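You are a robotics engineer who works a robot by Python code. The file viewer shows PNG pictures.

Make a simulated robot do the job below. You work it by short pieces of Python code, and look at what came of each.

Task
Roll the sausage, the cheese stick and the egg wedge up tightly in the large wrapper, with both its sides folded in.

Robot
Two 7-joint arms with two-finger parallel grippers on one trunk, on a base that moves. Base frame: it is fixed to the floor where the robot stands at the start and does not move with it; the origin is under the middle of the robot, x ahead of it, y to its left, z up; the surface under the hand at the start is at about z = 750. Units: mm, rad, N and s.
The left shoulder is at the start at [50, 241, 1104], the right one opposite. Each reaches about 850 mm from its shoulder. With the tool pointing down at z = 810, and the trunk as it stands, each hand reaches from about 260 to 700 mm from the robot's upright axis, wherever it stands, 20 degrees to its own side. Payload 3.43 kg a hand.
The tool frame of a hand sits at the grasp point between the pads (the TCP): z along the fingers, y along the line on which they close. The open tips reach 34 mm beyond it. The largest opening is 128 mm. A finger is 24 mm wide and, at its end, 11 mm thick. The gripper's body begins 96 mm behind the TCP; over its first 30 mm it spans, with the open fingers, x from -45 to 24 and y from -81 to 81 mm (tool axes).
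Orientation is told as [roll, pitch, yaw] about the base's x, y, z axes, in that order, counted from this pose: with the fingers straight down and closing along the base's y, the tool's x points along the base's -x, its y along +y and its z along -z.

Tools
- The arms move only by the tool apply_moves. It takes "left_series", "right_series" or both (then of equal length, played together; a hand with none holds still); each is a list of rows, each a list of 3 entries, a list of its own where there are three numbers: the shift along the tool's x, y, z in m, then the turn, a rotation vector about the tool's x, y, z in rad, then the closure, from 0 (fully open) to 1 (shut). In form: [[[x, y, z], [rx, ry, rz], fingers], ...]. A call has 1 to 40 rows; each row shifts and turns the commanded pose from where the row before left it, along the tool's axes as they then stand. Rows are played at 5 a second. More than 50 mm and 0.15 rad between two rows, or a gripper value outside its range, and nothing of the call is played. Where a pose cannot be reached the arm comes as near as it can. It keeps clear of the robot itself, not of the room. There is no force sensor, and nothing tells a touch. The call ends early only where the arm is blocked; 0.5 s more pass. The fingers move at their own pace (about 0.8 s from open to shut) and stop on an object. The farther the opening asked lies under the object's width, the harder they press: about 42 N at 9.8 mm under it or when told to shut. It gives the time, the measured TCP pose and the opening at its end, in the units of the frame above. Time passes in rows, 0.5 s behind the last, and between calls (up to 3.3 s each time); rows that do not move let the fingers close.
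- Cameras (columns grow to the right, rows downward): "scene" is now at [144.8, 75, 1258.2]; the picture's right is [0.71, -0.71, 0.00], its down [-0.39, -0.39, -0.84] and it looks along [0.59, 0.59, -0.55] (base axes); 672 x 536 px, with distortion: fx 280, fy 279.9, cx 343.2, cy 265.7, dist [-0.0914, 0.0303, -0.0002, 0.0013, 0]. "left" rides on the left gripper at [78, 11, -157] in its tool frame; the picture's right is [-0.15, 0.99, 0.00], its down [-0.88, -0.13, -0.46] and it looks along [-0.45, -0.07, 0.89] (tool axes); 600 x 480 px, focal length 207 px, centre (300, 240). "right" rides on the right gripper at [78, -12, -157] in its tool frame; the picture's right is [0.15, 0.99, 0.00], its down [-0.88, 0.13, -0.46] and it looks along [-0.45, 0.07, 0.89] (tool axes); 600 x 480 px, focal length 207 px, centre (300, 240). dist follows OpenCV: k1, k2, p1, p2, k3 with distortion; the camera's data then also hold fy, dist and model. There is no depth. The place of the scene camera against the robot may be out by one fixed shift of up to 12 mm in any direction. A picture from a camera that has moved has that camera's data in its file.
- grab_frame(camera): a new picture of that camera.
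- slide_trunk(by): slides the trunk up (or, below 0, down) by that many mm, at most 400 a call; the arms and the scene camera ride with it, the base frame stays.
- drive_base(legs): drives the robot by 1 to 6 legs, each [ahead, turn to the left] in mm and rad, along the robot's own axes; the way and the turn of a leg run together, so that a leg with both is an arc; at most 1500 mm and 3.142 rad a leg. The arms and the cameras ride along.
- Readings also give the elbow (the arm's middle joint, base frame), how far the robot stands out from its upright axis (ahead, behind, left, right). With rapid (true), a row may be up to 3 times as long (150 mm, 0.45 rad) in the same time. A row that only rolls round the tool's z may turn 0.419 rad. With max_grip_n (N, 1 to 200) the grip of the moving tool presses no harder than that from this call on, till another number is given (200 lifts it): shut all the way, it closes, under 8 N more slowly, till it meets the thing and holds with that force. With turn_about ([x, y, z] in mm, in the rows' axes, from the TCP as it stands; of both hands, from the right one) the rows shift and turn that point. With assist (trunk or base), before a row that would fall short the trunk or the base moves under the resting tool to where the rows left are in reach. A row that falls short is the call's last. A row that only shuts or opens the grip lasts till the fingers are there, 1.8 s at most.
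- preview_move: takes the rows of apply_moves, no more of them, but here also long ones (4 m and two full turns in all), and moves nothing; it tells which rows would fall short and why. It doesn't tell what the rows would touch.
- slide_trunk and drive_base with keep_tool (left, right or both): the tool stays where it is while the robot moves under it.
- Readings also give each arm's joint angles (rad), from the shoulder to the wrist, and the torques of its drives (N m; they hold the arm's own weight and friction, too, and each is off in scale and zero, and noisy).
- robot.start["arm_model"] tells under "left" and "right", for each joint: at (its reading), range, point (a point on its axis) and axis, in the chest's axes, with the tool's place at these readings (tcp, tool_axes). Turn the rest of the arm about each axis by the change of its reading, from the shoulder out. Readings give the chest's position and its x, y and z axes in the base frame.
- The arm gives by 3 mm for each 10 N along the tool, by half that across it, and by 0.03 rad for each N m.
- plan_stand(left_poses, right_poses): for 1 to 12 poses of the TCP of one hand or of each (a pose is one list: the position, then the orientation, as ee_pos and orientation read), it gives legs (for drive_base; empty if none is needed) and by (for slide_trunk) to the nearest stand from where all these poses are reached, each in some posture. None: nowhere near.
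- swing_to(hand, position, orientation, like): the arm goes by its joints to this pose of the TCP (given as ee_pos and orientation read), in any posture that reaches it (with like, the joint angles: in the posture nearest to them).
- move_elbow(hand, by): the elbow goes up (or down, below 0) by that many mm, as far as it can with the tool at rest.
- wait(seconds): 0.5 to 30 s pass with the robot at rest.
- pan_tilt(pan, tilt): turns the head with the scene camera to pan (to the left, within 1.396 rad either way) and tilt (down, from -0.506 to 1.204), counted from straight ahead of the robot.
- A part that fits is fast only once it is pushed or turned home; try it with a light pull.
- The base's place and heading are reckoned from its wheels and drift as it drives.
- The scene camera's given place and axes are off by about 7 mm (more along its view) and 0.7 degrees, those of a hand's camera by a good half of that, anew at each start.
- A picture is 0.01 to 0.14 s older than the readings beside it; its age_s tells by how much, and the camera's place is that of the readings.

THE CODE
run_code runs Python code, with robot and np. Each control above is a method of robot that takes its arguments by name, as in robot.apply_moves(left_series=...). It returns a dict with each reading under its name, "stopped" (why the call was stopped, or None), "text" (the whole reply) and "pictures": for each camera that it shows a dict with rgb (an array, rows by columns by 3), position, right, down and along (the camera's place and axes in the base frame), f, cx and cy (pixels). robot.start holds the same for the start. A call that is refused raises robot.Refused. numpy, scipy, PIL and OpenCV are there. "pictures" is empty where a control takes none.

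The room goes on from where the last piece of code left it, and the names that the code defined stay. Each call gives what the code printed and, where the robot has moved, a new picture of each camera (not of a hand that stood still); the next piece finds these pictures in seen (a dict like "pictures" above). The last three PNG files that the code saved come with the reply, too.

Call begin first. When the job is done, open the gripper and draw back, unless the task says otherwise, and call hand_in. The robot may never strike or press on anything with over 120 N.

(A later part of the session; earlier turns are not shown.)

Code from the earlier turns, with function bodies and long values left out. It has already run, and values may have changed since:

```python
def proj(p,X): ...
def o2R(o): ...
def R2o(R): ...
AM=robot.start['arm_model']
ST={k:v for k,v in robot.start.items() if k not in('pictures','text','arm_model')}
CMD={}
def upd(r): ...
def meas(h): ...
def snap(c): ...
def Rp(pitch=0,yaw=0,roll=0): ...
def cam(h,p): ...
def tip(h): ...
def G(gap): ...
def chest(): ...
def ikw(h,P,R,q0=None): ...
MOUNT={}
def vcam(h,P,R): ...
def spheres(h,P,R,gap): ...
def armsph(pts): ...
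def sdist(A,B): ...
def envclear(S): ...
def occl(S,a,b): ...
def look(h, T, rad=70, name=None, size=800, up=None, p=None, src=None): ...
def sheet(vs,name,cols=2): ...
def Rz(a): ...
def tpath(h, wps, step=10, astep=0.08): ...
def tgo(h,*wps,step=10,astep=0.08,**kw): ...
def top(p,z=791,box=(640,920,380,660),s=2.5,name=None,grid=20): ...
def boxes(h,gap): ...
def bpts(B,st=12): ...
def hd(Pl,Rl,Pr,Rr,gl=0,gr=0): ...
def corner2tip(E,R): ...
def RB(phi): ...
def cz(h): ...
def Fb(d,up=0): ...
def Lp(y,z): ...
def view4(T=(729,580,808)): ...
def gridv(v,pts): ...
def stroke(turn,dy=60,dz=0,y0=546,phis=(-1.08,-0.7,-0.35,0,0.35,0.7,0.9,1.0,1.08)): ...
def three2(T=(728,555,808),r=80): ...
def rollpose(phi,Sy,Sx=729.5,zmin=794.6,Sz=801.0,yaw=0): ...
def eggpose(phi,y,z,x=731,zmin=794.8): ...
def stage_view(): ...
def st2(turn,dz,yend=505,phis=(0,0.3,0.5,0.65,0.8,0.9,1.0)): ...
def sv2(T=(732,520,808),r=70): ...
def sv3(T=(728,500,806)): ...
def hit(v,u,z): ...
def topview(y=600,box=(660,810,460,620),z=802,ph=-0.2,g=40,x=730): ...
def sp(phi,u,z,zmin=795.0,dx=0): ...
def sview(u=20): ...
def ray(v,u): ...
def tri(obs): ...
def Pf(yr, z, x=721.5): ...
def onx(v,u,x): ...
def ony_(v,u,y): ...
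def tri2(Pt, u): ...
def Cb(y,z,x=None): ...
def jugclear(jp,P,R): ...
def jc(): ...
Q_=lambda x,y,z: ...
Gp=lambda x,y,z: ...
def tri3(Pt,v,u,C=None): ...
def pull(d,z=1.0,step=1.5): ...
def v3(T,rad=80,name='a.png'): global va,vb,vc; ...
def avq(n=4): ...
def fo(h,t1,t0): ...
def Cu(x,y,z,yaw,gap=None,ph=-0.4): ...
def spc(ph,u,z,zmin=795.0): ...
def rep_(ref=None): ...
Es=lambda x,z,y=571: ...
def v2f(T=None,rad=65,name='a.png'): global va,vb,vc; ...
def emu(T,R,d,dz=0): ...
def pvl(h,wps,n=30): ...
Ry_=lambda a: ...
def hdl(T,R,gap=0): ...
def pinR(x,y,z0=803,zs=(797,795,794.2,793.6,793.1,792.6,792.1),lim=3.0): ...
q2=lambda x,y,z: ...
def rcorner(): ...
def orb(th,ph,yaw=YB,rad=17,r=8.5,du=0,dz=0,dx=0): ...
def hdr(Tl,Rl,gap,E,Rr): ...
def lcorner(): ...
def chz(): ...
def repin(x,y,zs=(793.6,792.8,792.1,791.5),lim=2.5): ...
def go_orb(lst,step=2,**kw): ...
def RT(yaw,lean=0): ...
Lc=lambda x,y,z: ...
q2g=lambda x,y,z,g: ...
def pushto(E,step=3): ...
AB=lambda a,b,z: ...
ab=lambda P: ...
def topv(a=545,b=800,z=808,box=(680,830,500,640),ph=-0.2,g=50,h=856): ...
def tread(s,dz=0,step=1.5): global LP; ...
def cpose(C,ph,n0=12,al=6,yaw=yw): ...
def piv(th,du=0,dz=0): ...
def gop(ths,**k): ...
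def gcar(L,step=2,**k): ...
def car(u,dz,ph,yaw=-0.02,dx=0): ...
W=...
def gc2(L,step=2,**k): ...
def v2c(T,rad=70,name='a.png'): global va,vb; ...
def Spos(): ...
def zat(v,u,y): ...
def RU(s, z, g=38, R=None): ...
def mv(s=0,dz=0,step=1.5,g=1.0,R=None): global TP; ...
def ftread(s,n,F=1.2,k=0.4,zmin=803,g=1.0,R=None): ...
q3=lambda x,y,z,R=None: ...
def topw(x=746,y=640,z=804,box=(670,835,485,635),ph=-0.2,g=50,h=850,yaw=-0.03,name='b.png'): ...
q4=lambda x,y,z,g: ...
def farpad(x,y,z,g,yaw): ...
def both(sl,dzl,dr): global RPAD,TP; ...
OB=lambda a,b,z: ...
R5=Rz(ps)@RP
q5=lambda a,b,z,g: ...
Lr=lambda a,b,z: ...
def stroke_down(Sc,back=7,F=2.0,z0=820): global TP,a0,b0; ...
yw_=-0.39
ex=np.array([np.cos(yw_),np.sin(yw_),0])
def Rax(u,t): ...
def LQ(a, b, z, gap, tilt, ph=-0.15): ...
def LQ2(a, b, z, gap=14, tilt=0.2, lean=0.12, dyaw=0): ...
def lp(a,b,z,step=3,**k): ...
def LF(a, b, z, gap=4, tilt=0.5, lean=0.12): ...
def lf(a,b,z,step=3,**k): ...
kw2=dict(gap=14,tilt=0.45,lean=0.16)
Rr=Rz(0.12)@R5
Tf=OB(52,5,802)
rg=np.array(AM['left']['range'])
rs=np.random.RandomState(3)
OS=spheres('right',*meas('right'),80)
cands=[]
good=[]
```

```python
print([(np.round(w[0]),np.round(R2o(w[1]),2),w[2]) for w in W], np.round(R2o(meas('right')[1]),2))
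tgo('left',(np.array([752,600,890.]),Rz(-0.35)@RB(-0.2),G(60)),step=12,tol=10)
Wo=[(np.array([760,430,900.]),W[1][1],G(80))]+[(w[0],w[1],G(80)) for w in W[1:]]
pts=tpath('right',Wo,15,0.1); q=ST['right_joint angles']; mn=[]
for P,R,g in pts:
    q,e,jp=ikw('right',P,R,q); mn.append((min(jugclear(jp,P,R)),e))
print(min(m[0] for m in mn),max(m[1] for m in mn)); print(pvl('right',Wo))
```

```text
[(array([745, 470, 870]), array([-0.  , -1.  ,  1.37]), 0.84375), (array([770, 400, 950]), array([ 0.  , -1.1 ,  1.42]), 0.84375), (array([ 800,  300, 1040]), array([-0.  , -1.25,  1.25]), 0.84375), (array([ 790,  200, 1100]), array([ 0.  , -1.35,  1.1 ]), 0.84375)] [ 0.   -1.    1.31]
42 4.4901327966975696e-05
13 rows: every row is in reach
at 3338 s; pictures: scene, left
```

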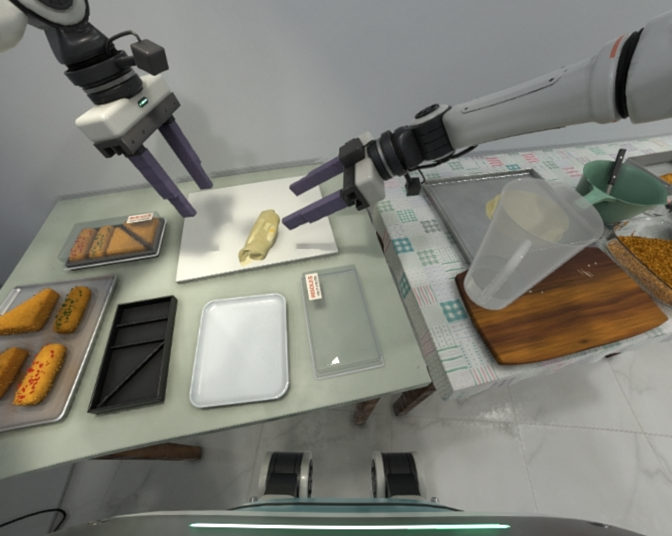

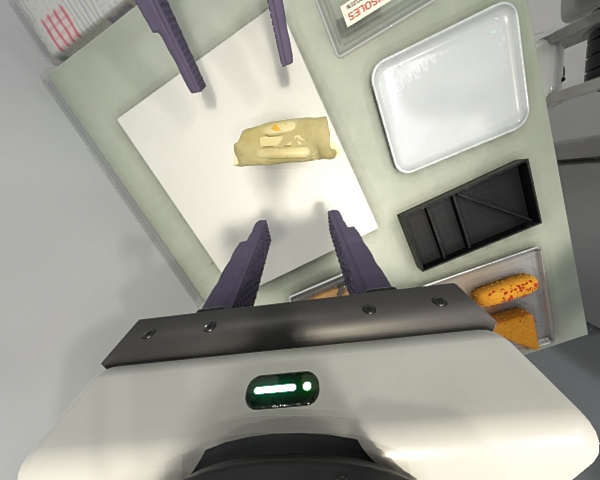

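```python
rgR=np.array(AM['right']['range']); rs=np.random.RandomState(4); cands=[]
c_,Rc_=chest(); shR=c_+Rc_@np.array(AM['right']['point'][1]); print(shR)
for i in range(120000):
    az=rs.uniform(-1.9,-1.0); el=rs.uniform(0.2,0.7); D=rs.uniform(80,170)
    d=np.array([np.cos(el)*np.cos(az),np.cos(el)*np.sin(az),np.sin(el)]); C=Tf+D*d
    R=o2R([rs.uniform(-0.8,0.8),rs.uniform(-1.35,-0.7),rs.uniform(0.4,1.8)])
    v=R@MOUNT['right'][1]; dep=(Tf-C)@v[:,2]
    if dep<50: continue
    u=300+207*((Tf-C)@v[:,0])/dep; w=240+207*((Tf-C)@v[:,1])/dep
    if not(50<u<550 and 45<w<230): continue
    P=C-R@MOUNT['right'][0]; wr=P-R[:,2]*236
    if np.linalg.norm(wr-shR)>640: continue
    S=spheres('right',P,R,80)
    if envclear(S)<-8: continue
    cands.append((az*-1+el+D/500,az,el,D,P,R))
cands.sort(key=lambda c:c[0]); print(len(cands)); goodR=[]
for c in cands[:250]:
    q,e,pts=ikw('right',c[4],c[5])
    if e<2e-3 and q[3]>0.35 and (np.minimum(q-rgR[:,0],rgR[:,1]-q)>0.08).all():
        goodR.append((c,q)); print(np.round(c[:4],2),np.round(c[4]),np.round(R2o(c[5]),2),np.round(q,2),jugclear(pts,c[4],c[5]),round(envclear(spheres('right',c[4],c[5],80))))
    if len(goodR)>7: break
```

```text
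[ 166.886  234.911 1101.905]
10675
[  2.11  -1.48   0.33 152.31] [901. 490. 857.] [-0.79 -1.08  1.61] [ 1.39 -0.23 -2.18  0.42 -2.63 -0.36 -2.12] (45, 162) -5
at 3338 s; pictures: none, as the robot has not moved
```

```python
c=goodR[0][0]; Rg_=c[5]; Tg_=c[4]+Rg_@np.array([0,0,34.])+np.array([-8,0,6])
wpsR=[(np.array([800,450,885.]),meas('right')[1],G(80)),(Tg_+[-10,0,20],Rg_,G(80)),(Tg_,Rg_,G(80))]
pts=tpath('right',wpsR,15,0.1); q=ST['right_joint angles']
for P,R,g in pts[::2]+pts[-1:]:
    q,e,jp=ikw('right',P,R,q); X=bpts(boxes('right',80),8)@R.T+P
    print(np.round(P),jugclear(jp,P,R),round(e,4),round(q[3],2),round(X[:,2].min()),round(X[:,0].max()),round(hd(*meas('left'),P,R,60,80)))
print(pvl('right',wpsR))
```

```text
[742. 419. 879.] (48, 47) 0.0 1.16 851 806 130
[767. 421. 891.] (63, 73) 0.0 0.99 863 831 118
[793. 422. 903.] (73, 99) 0.0 0.79 875 856 108
[812. 437. 899.] (69, 92) 0.0 0.84 868 873 85
[832. 452. 895.] (64, 95) 0.0 0.87 860 894 68
[853. 467. 891.] (57, 113) 0.0 0.86 851 915 64
[873. 482. 886.] (45, 138) 0.0 0.81 836 934 61
[888. 490. 873.] (37, 154) 0.0 0.68 819 950 63
[893. 490. 863.] (37, 157) 0.0 0.58 809 955 67
9 rows: every row is in reach
at 3338 s; pictures: scene
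```

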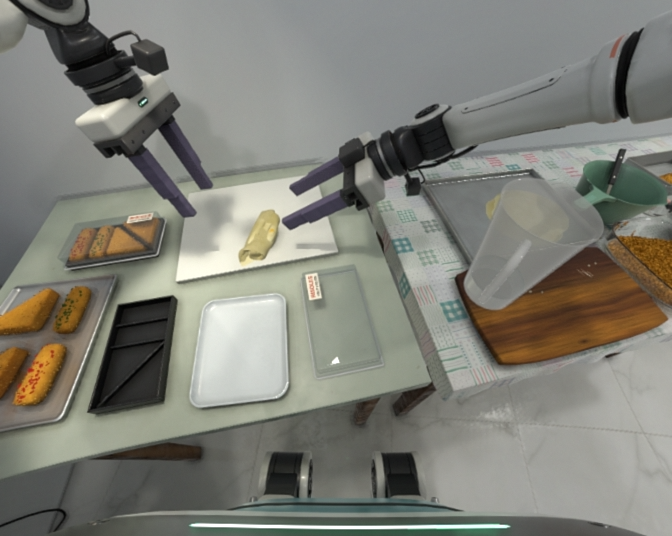

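```python
wpsR=[(w[0],w[1],G(40)) for w in wpsR]
tgo('right',wpsR[0],step=12,astep=0.08,tol=10); print(jc()[0])
mid=tpath('right',[wpsR[1]],15,0.1); P,R,g=mid[len(mid)//2]
tgo('right',(P+R@np.array([0,0,34.]),R,g),step=12,astep=0.08,tol=10); print(jc()[0]); assert min(jc()[0])>20
tgo('right',wpsR[1],step=12,astep=0.08,tol=10); print(jc()[0]); assert min(jc()[0])>20
tgo('right',(wpsR[2][0]+[0,0,5],Rg_,G(40)),step=6,tol=10); print(jc()[0])
vF=look('right',OB(45,0,802),45,'a.png',size=1000); print(vF['position'])
```

```text
(71, 99)
(60, 101)
(36, 151)
(35, 157)
[792.797 344.216 861.188]
at 3344 s; pictures: scene, right, a.png
```

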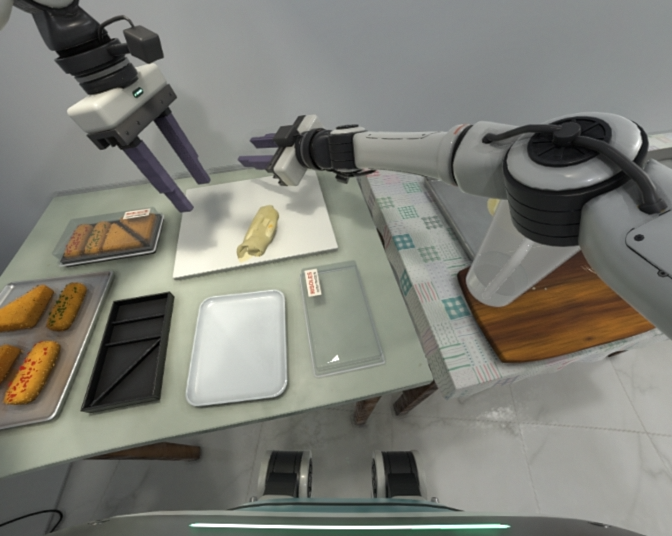

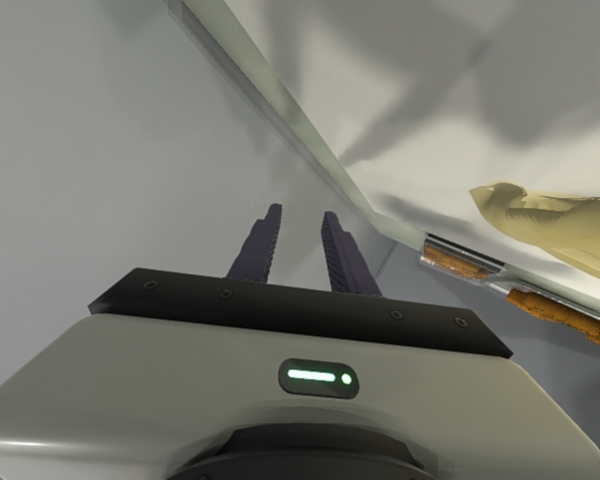

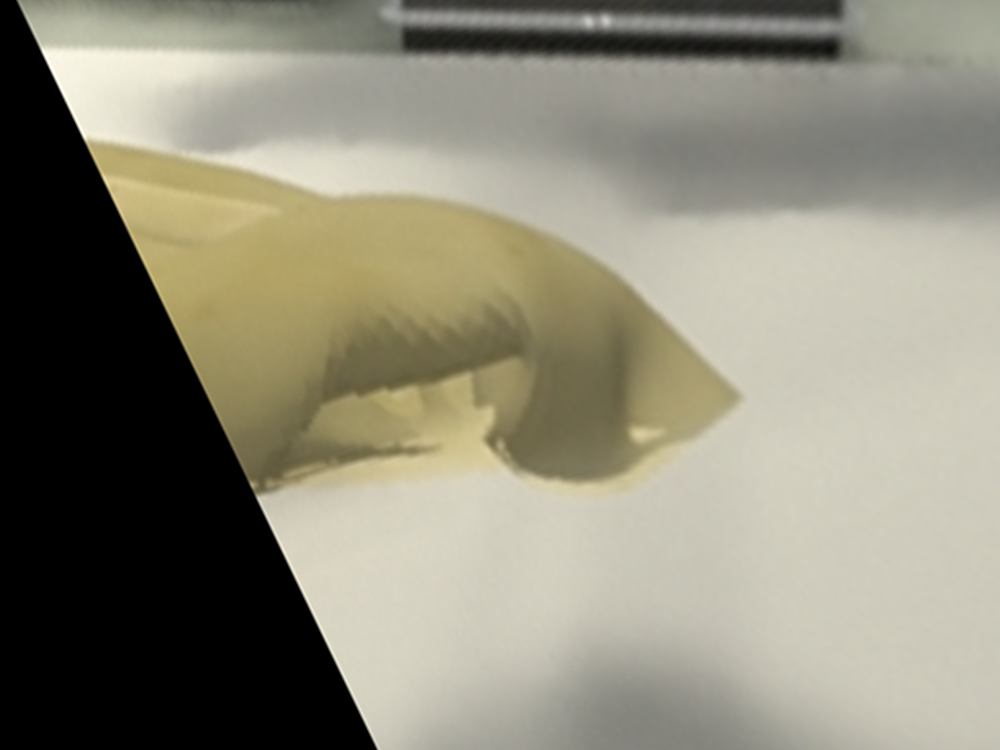

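```python
tgo('right',wpsR[1],step=8,astep=0.08,tol=10); print(jc()[0])
tgo('right',wpsR[0],step=12,astep=0.08,tol=10); print(jc()[0], np.round(ST['right_joint angles'],2))
Wo=[(np.array([790,400,950.]),W[1][1],G(80))]+[(w[0],w[1],G(80)) for w in W[2:]]
pts=tpath('right',Wo,15,0.1); q=ST['right_joint angles']; mn=[]
for P,R,g in pts:
    q,e,jp=ikw('right',P,R,q); mn.append((min(jugclear(jp,P,R)),e))
print(min(m[0] for m in mn),max(m[1] for m in mn)); print(pvl('right',Wo))
if min(m[0] for m in mn)>30:
    for w in Wo:
        tgo('right',w,step=15,astep=0.08,tol=12); print(jc()[0])
```

```text
(36, 151)
(74, 99) [ 1.78 -0.02 -2.54  0.79 -2.63 -0.94 -1.72]
75 4.1584008735770354e-05
12 rows: every row is in reach
(86, 116)
(123, 116)
(157, 126)
at 3354 s; pictures: scene, right
```

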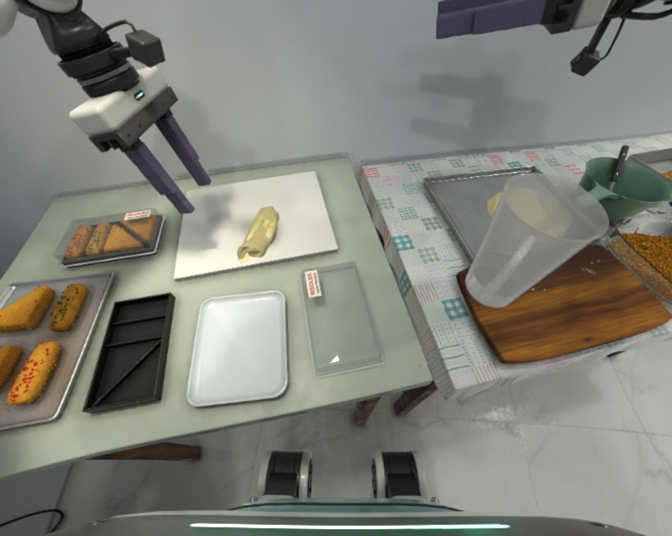

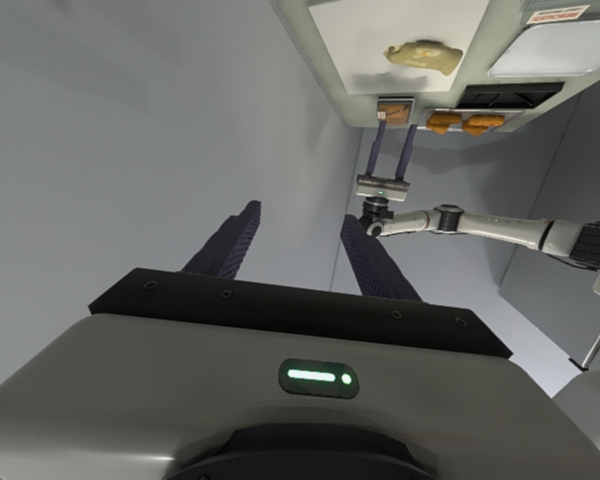

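```python
Tn=OB(-62,4,804)
C=Tn-ex*150+np.array([0,0,56.])
Rn_=Rz(yw_+0.15)@Rp(-1.15,0); Pn_=C-Rn_@MOUNT['left'][0]; Tn_=Pn_+Rn_@np.array([0,0,34.])
print(np.round(C),np.round(Pn_),proj(vcam('left',Pn_,Rn_),Tn),ikw('left',Pn_,Rn_)[:2])
wpsN=[(Tn_+[10,10,70],Rn_,G(60)),(Tn_,Rn_,G(60))]
q=ST['left_joint angles']
for P,R,g in tpath('left',wpsN,20,0.14):
    q,e,jp=ikw('left',P,R,q); X=bpts(boxes('left',60),8)@R.T+P
    print(np.round(P),round(e,4),np.round(X[np.argmin(X[:,2])]),round(envclear(armsph(jp))),np.round(jp[3]))
print(pvl('left',wpsN))
```

```text
[544. 587. 860.] [717. 533. 869.] [[268.962 154.743]] (array([ 1.468,  0.848, -1.978,  2.297,  0.005, -1.405,  1.835]), np.float64(5.227158983112552e-07))
[752. 600. 926.] 0.0 [720. 624. 888.] 183 [ 554.  852. 1102.]
[750. 594. 929.] 0.0 [724. 622. 889.] 205 [ 553.  853. 1106.]
[747. 588. 931.] 0.0 [713. 601. 890.] 222 [ 553.  854. 1109.]
[745. 583. 933.] 0.0 [716. 600. 889.] 225 [ 552.  855. 1112.]
[742. 577. 934.] 0.0 [719. 599. 890.] 227 [ 552.  855. 1114.]
[740. 572. 936.] 0.0 [723. 598. 890.] 228 [ 551.  857. 1115.]
[737. 568. 937.] 0.0 [727. 597. 891.] 226 [ 550.  858. 1115.]
[735. 563. 937.] 0.0 [732. 595. 893.] 220 [ 549.  860. 1115.]
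[733. 559. 938.] 0.0 [737. 594. 895.] 217 [ 548.  862. 1114.]
[731. 556. 938.] 0.0 [742. 591. 898.] 213 [ 546.  865. 1112.]
[730. 552. 939.] 0.0 [747. 589. 901.] 198 [ 544.  869. 1109.]
[729. 549. 939.] 0.0 [752. 585. 905.] 182 [ 541.  874. 1105.]
[728. 546. 939.] 0.0 [757. 582. 909.] 165 [ 537.  881. 1101.]
[727. 543. 939.] 0.0 [548. 571. 897.] 148 [ 531.  888. 1097.]
[725. 541. 921.] 0.0 [545. 568. 880.] 131 [ 534.  884. 1088.]
[722. 538. 904.] 0.0 [543. 566. 862.] 113 [ 538.  879. 1078.]
[720. 536. 886.] 0.0 [540. 563. 845.] 96 [ 540.  873. 1069.]
[717. 533. 869.] 0.0 [538. 561. 827.] 78 [ 543.  868. 1059.]
17 rows: every row is in reach
at 3354 s; pictures: scene
```

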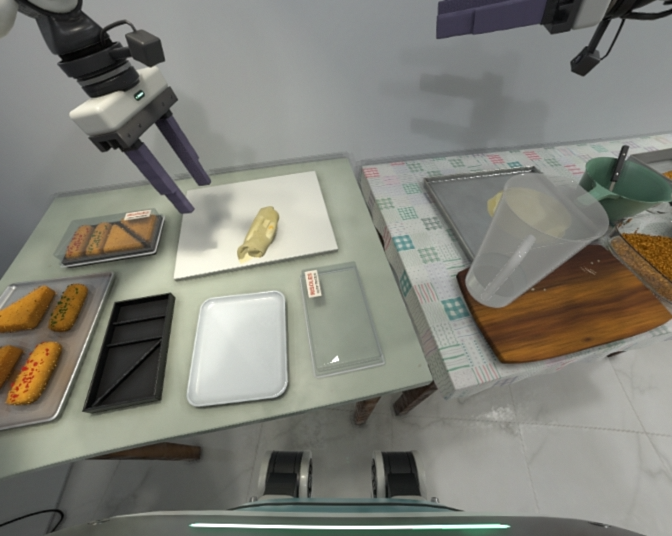

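```python
tgo('left',*wpsN,step=15,astep=0.1,tol=12)
vN=look('left',Tn,45,'a.png',size=1000); print(vN['position'])
```

```text
[546.974 585.456 856.15 ]
at 3359 s; pictures: scene, left, a.png
```

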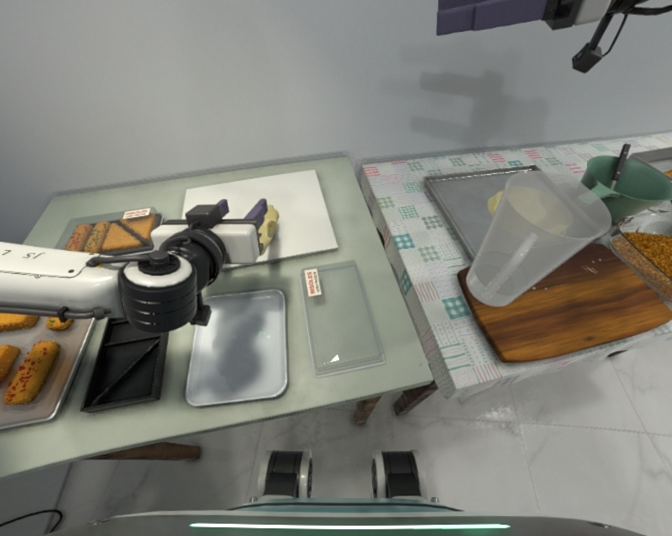

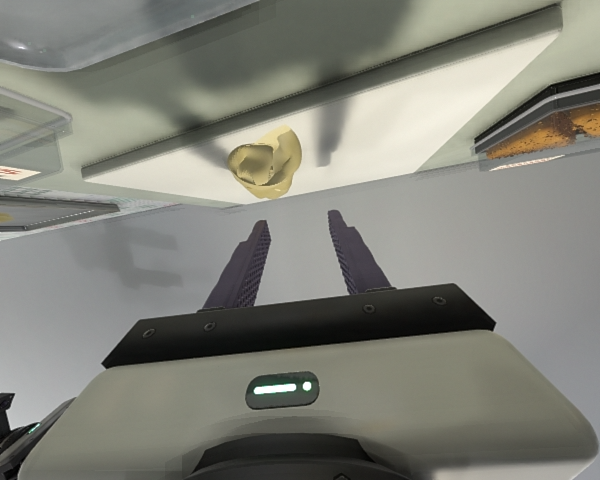

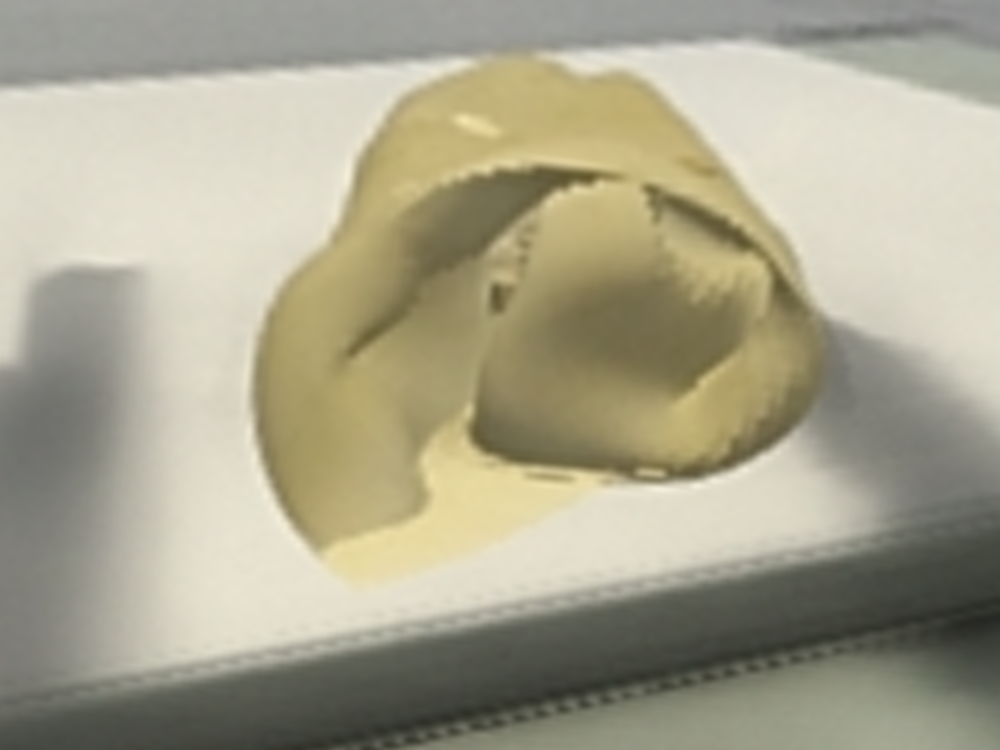

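```python
Rq_=Rz(yw_)@Rp(0,0)
tgo('left',wpsN[0],(OB(-6,-1.5,870),Rq_,G(72)),step=15,astep=0.1,tol=12)
tgo('left',(OB(-6,-1.5,825),Rq_,G(72)),step=8,tol=8)
print(tip('left'),ST['left_finger_gap'])
pl=cam('left',snap('left')); im=top(pl,803,(655,825,445,585),5.5,None,10); im.save('b.png')
v3(OB(-6,0,803),80)
```

```text
[736.659 502.719 819.401] 72.1
at 3365 s; pictures: scene, left, b.png, a.png
```

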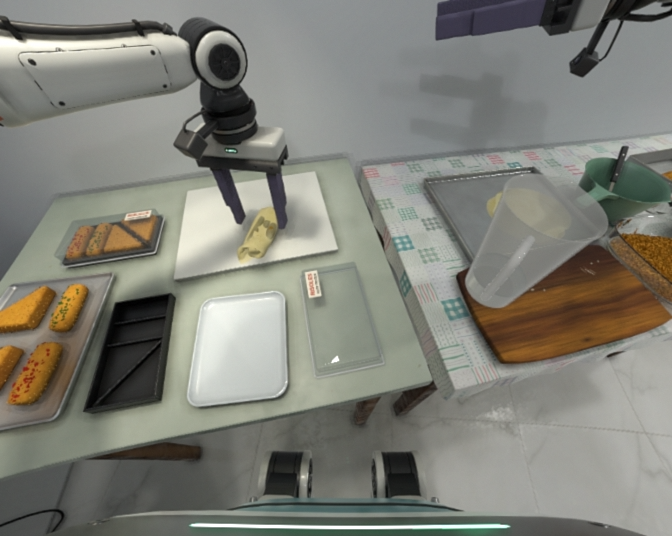

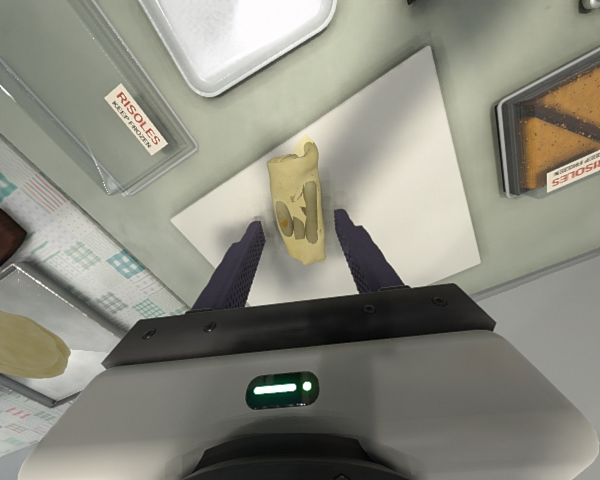

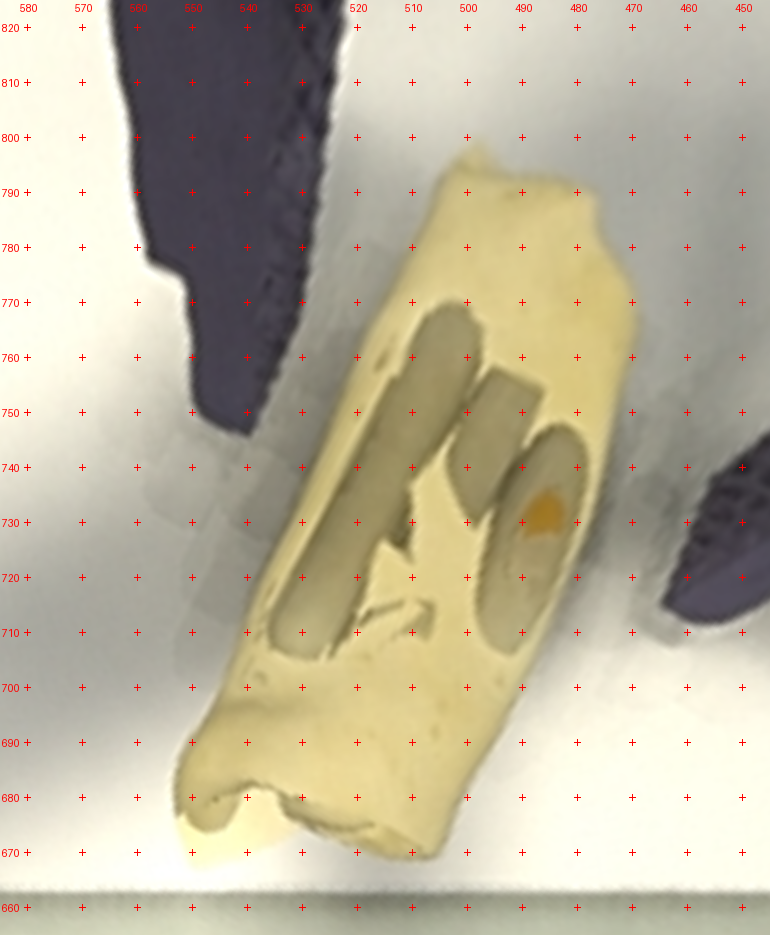

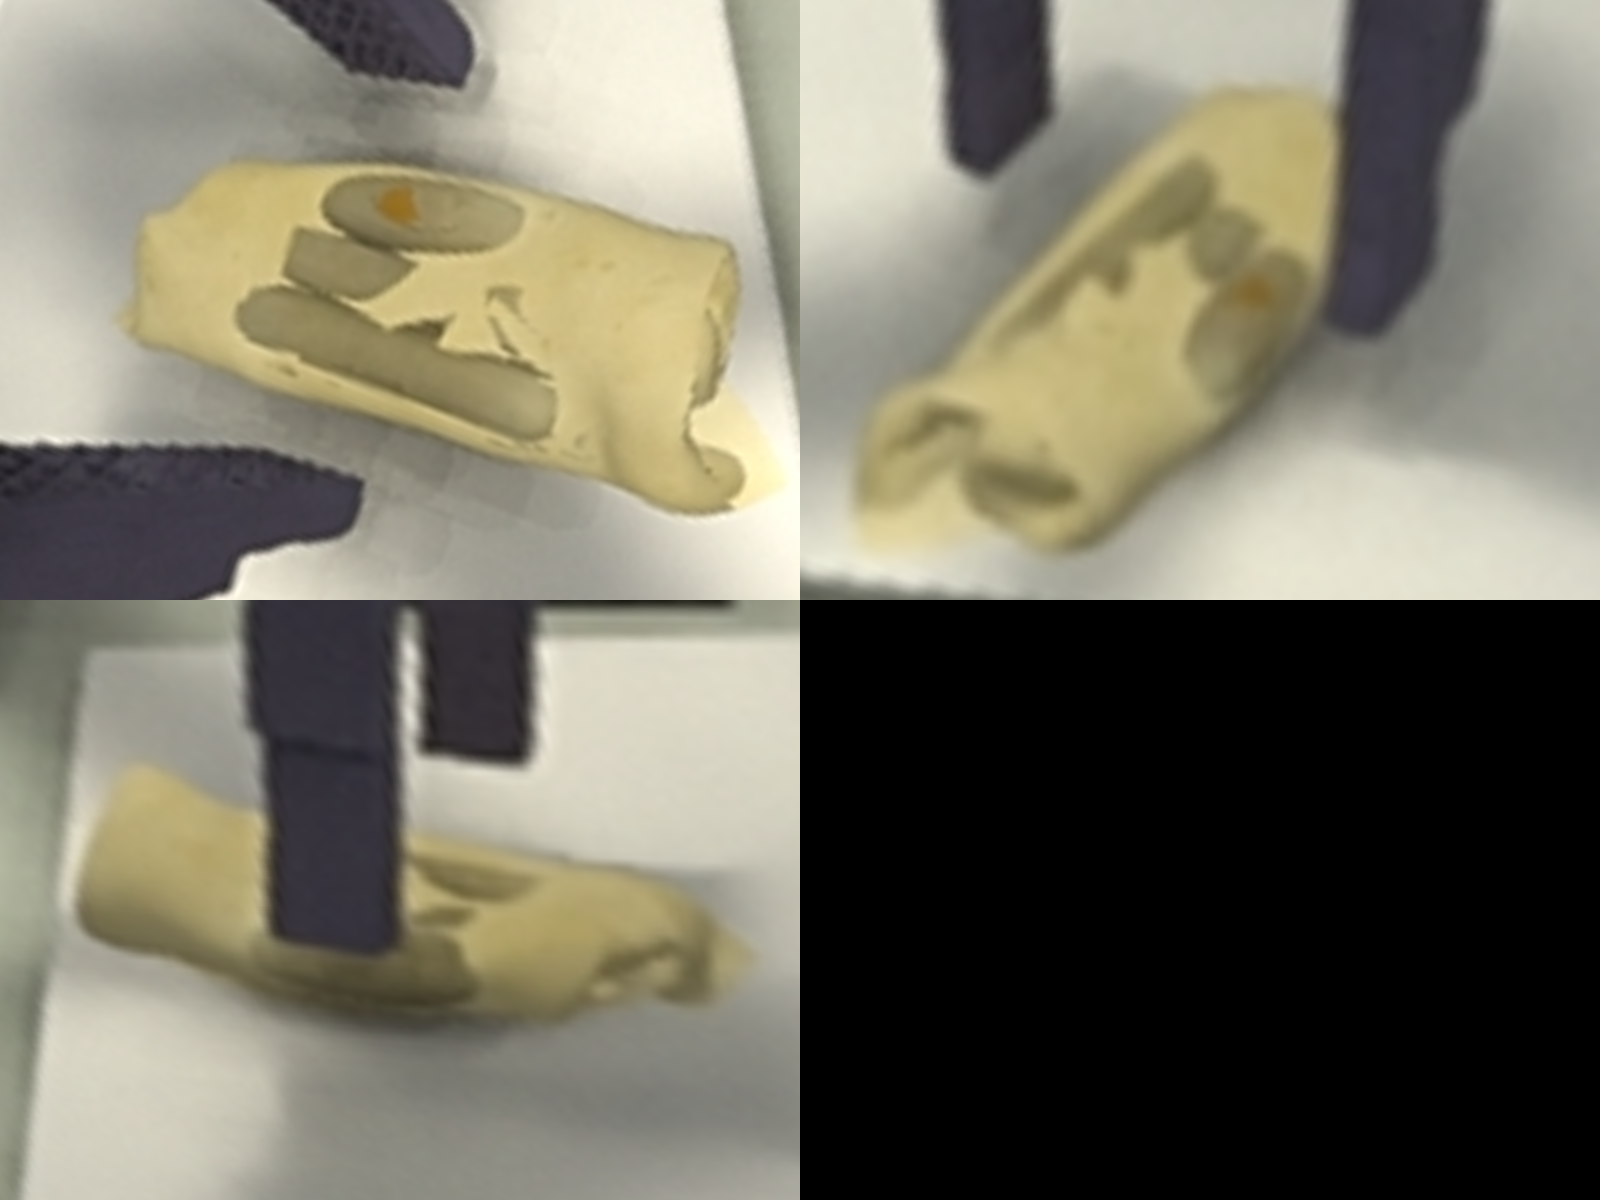

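```python
CMD.pop('left',None)
tgo('left',(OB(-5,-2,808),Rq_,G(72)),step=5,tol=8); CMD.pop('left',None); print(tip('left'))
tgo('left',(OB(-5,-2,796),Rq_,G(64)),step=4,tol=8); print(tip('left'))
a0,b0=avq(2)
for g in (56,52,48,44.5):
    tgo('left',(OB(-5,-2,796),Rq_,G(g)),(OB(-5,-2,796),Rq_,G(g)),step=4,check=False,max_grip_n=5); a1,b1=avq(1)
    print(g,ST['left_finger_gap'],np.round(tip('left'),1),fo('left',a1,a0))
pl=cam('left',snap('left')); im=top(pl,803,(655,825,445,585),5.5,None,10); im.save('b.png')
v3(OB(-6,0,803),80)
```

```text
[732.417 503.573 809.901]
[732.796 501.944 794.7  ]
56 54.7 [732.8 501.9 794.8] [0.04 0.23 0.06]
52 54.7 [732.8 501.9 794.8] [ 0.04 -0.06 -0.08]
48 48.6 [732.8 501.9 794.8] [-0.02  0.25  0.06]
44.5 45.0 [732.8 501.9 794.8] [0.23 0.02 0.16]
at 3377 s; pictures: scene, left, b.png, a.png
```

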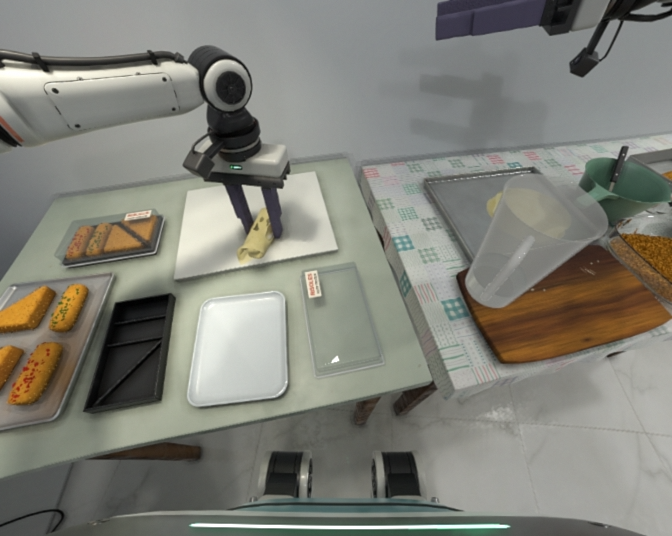

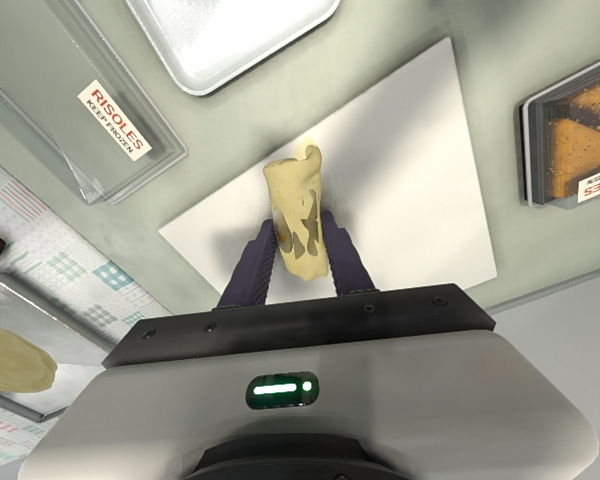

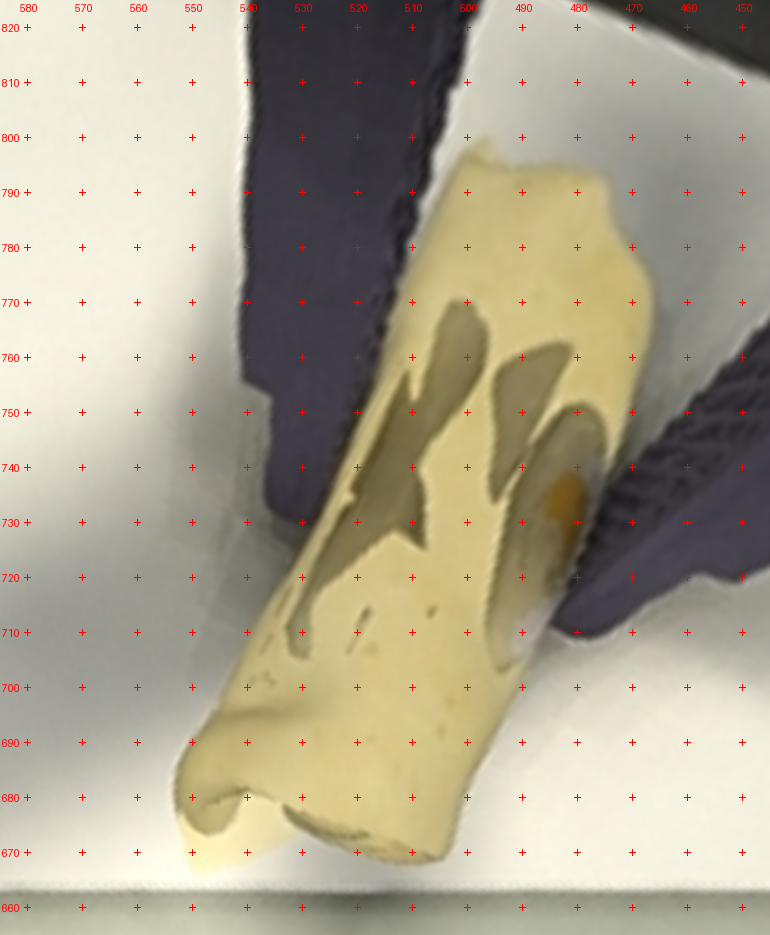

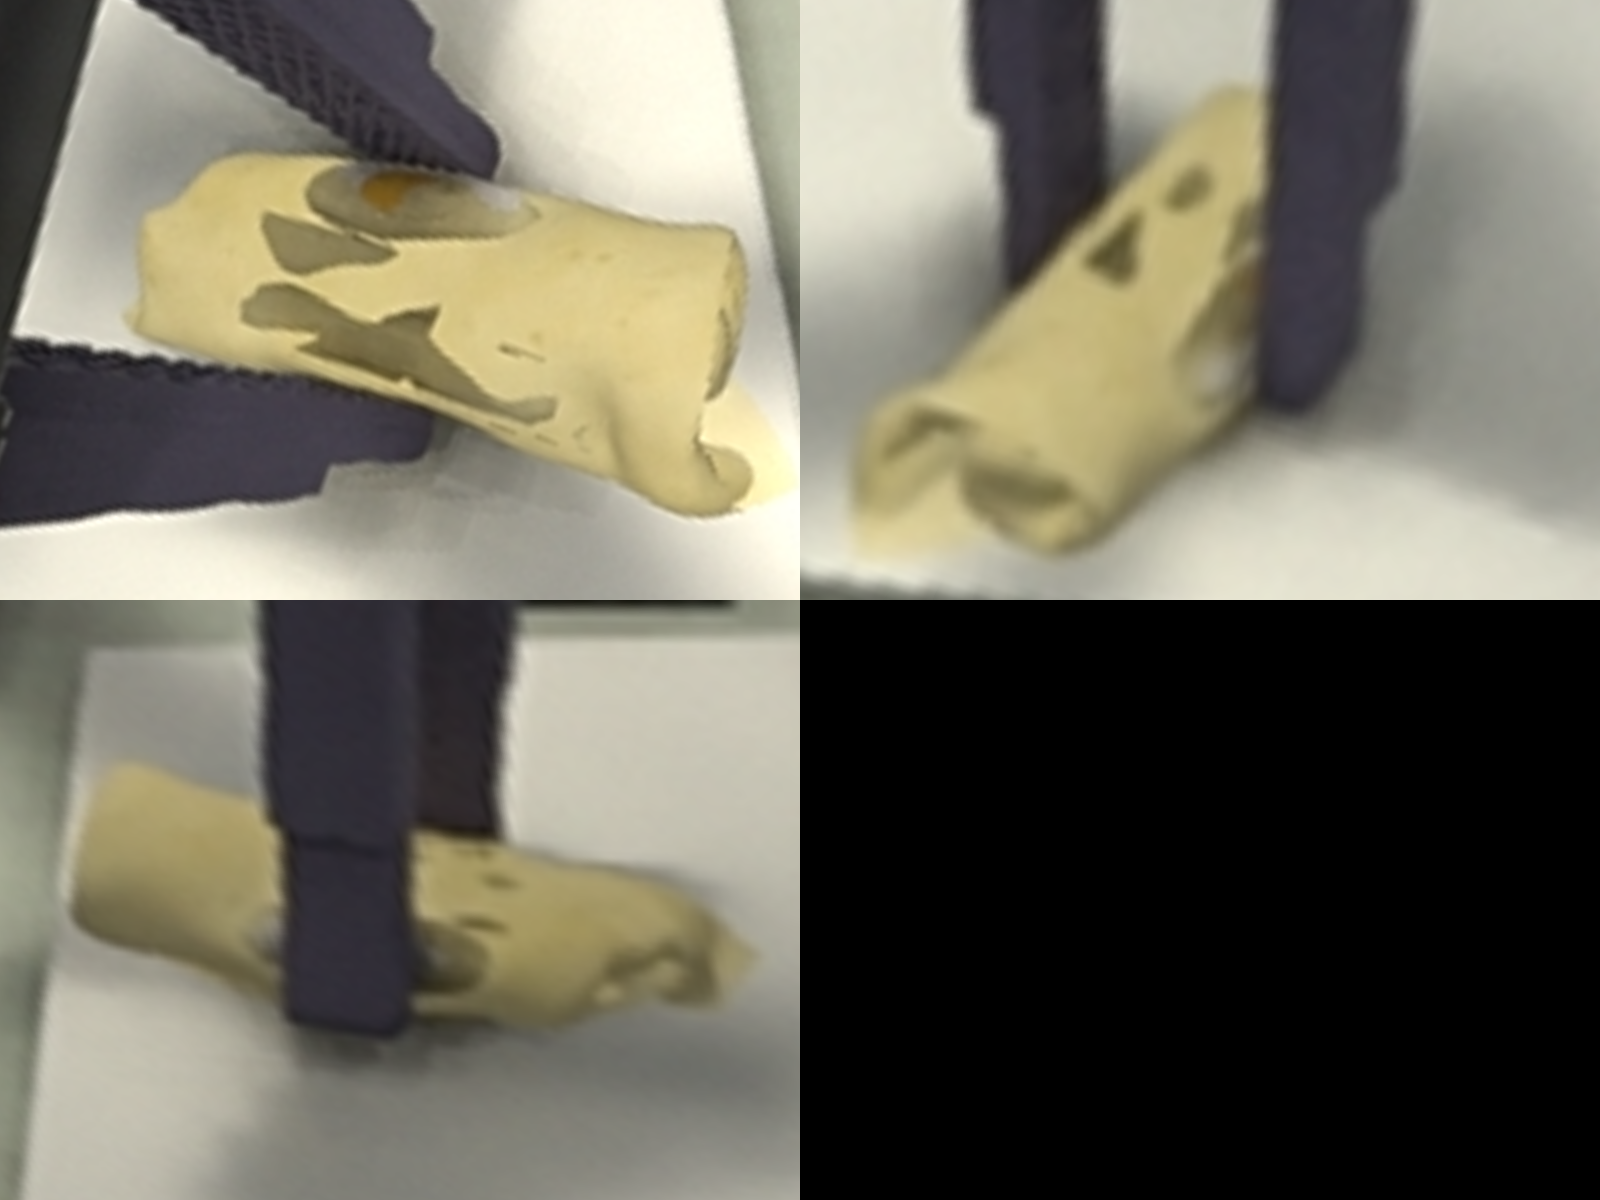

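```python
tgo('left',(OB(-5,-2,796),Rq_,G(52)),(OB(-5,-2,796),Rq_,G(64)),(OB(-5,-2,797),Rq_,G(72)),step=4,check=False,max_grip_n=200)
upd(robot.wait(seconds=1))
tgo('left',(OB(-5,-2,828),Rq_,G(80)),step=6,tol=8)
pl=cam('left',snap('left')); im=top(pl,803,(655,825,445,585),5.5,None,10); im.save('b.png')
v3(OB(-6,0,803),80)
```

```text
at 3382 s; pictures: scene, left, b.png, a.png
```

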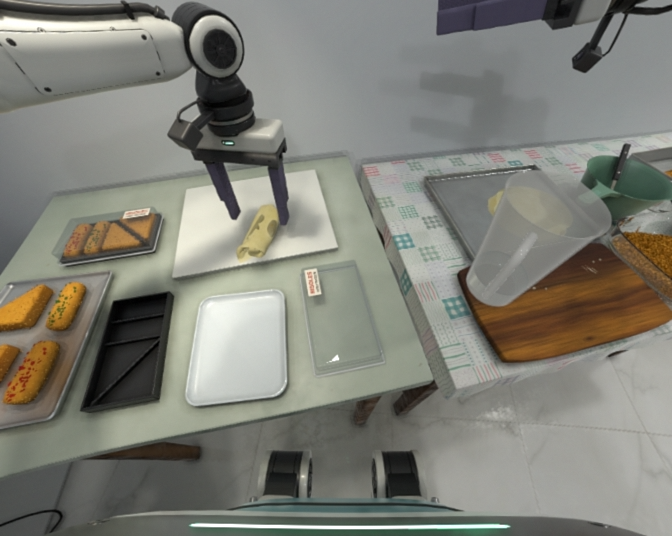

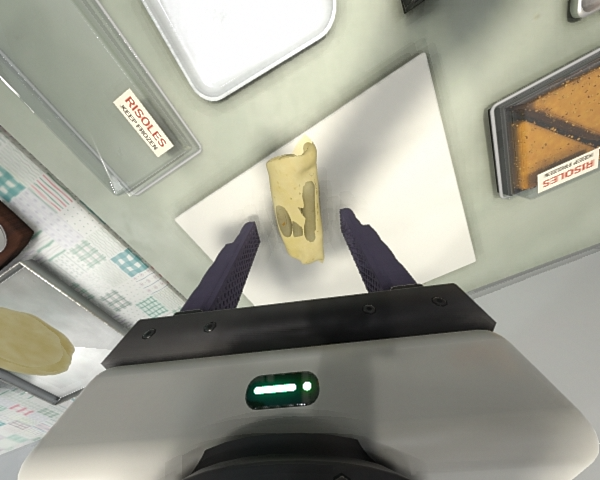

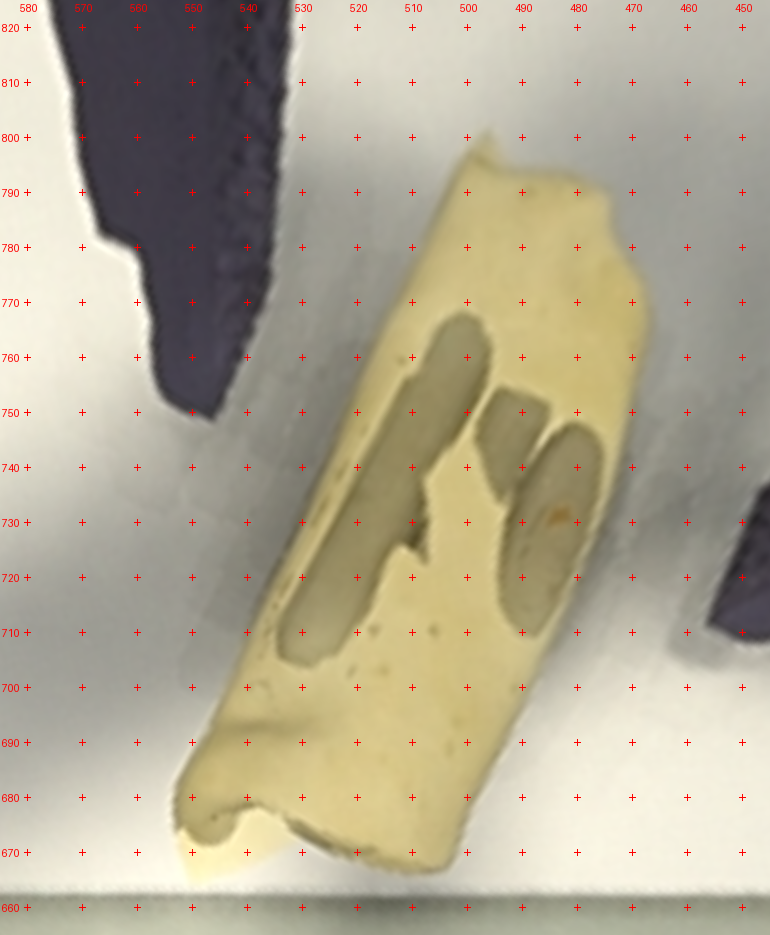

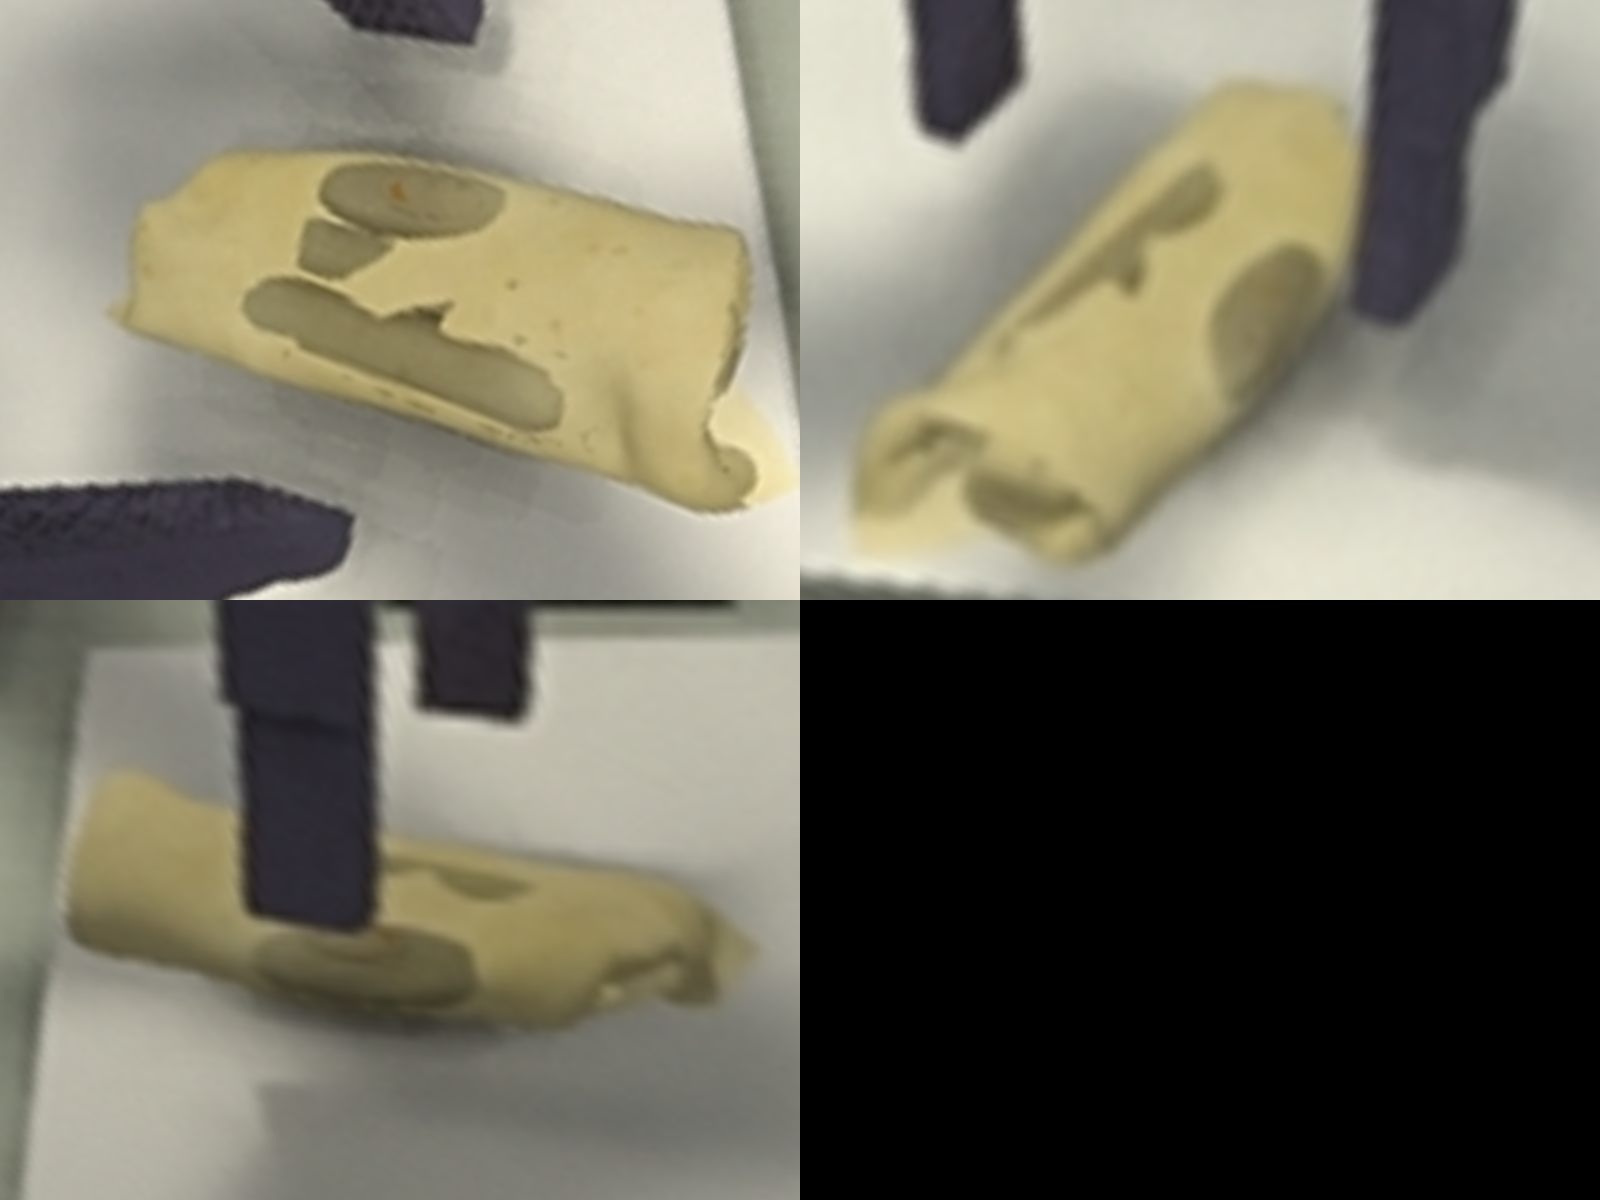

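```python
tgo('left',(OB(-5,10,880),Rq_,G(100)),step=10,tol=10)
tgo('left',(np.array([752,575,870.]),Rz(-0.35)@RB(-0.2),G(100)),step=12,astep=0.1,tol=10)
P,R=meas('right'); CMD.pop('right',None); tgo('right',(tip('right'),R,0.0),(tip('right'),R,0.0),check=False)
upd(robot.wait(seconds=1))
p0=cam('left',snap('left')); i0=top(p0,802,(655,825,445,585),4.5,None,10)
upd(robot.wait(seconds=30))
p1_=cam('left',snap('left')); i1=top(p1_,802,(655,825,445,585),4.5,None,10)
sheet([i0,i1],'a.png')
print(jc(),ST['right_finger_gap'])
```

```text
((156, 125), array([ 381.,   36., 1194.]), array([ 672.,  -33., 1160.])) 127.9
at 3420 s; pictures: scene, right, left, a.png
```

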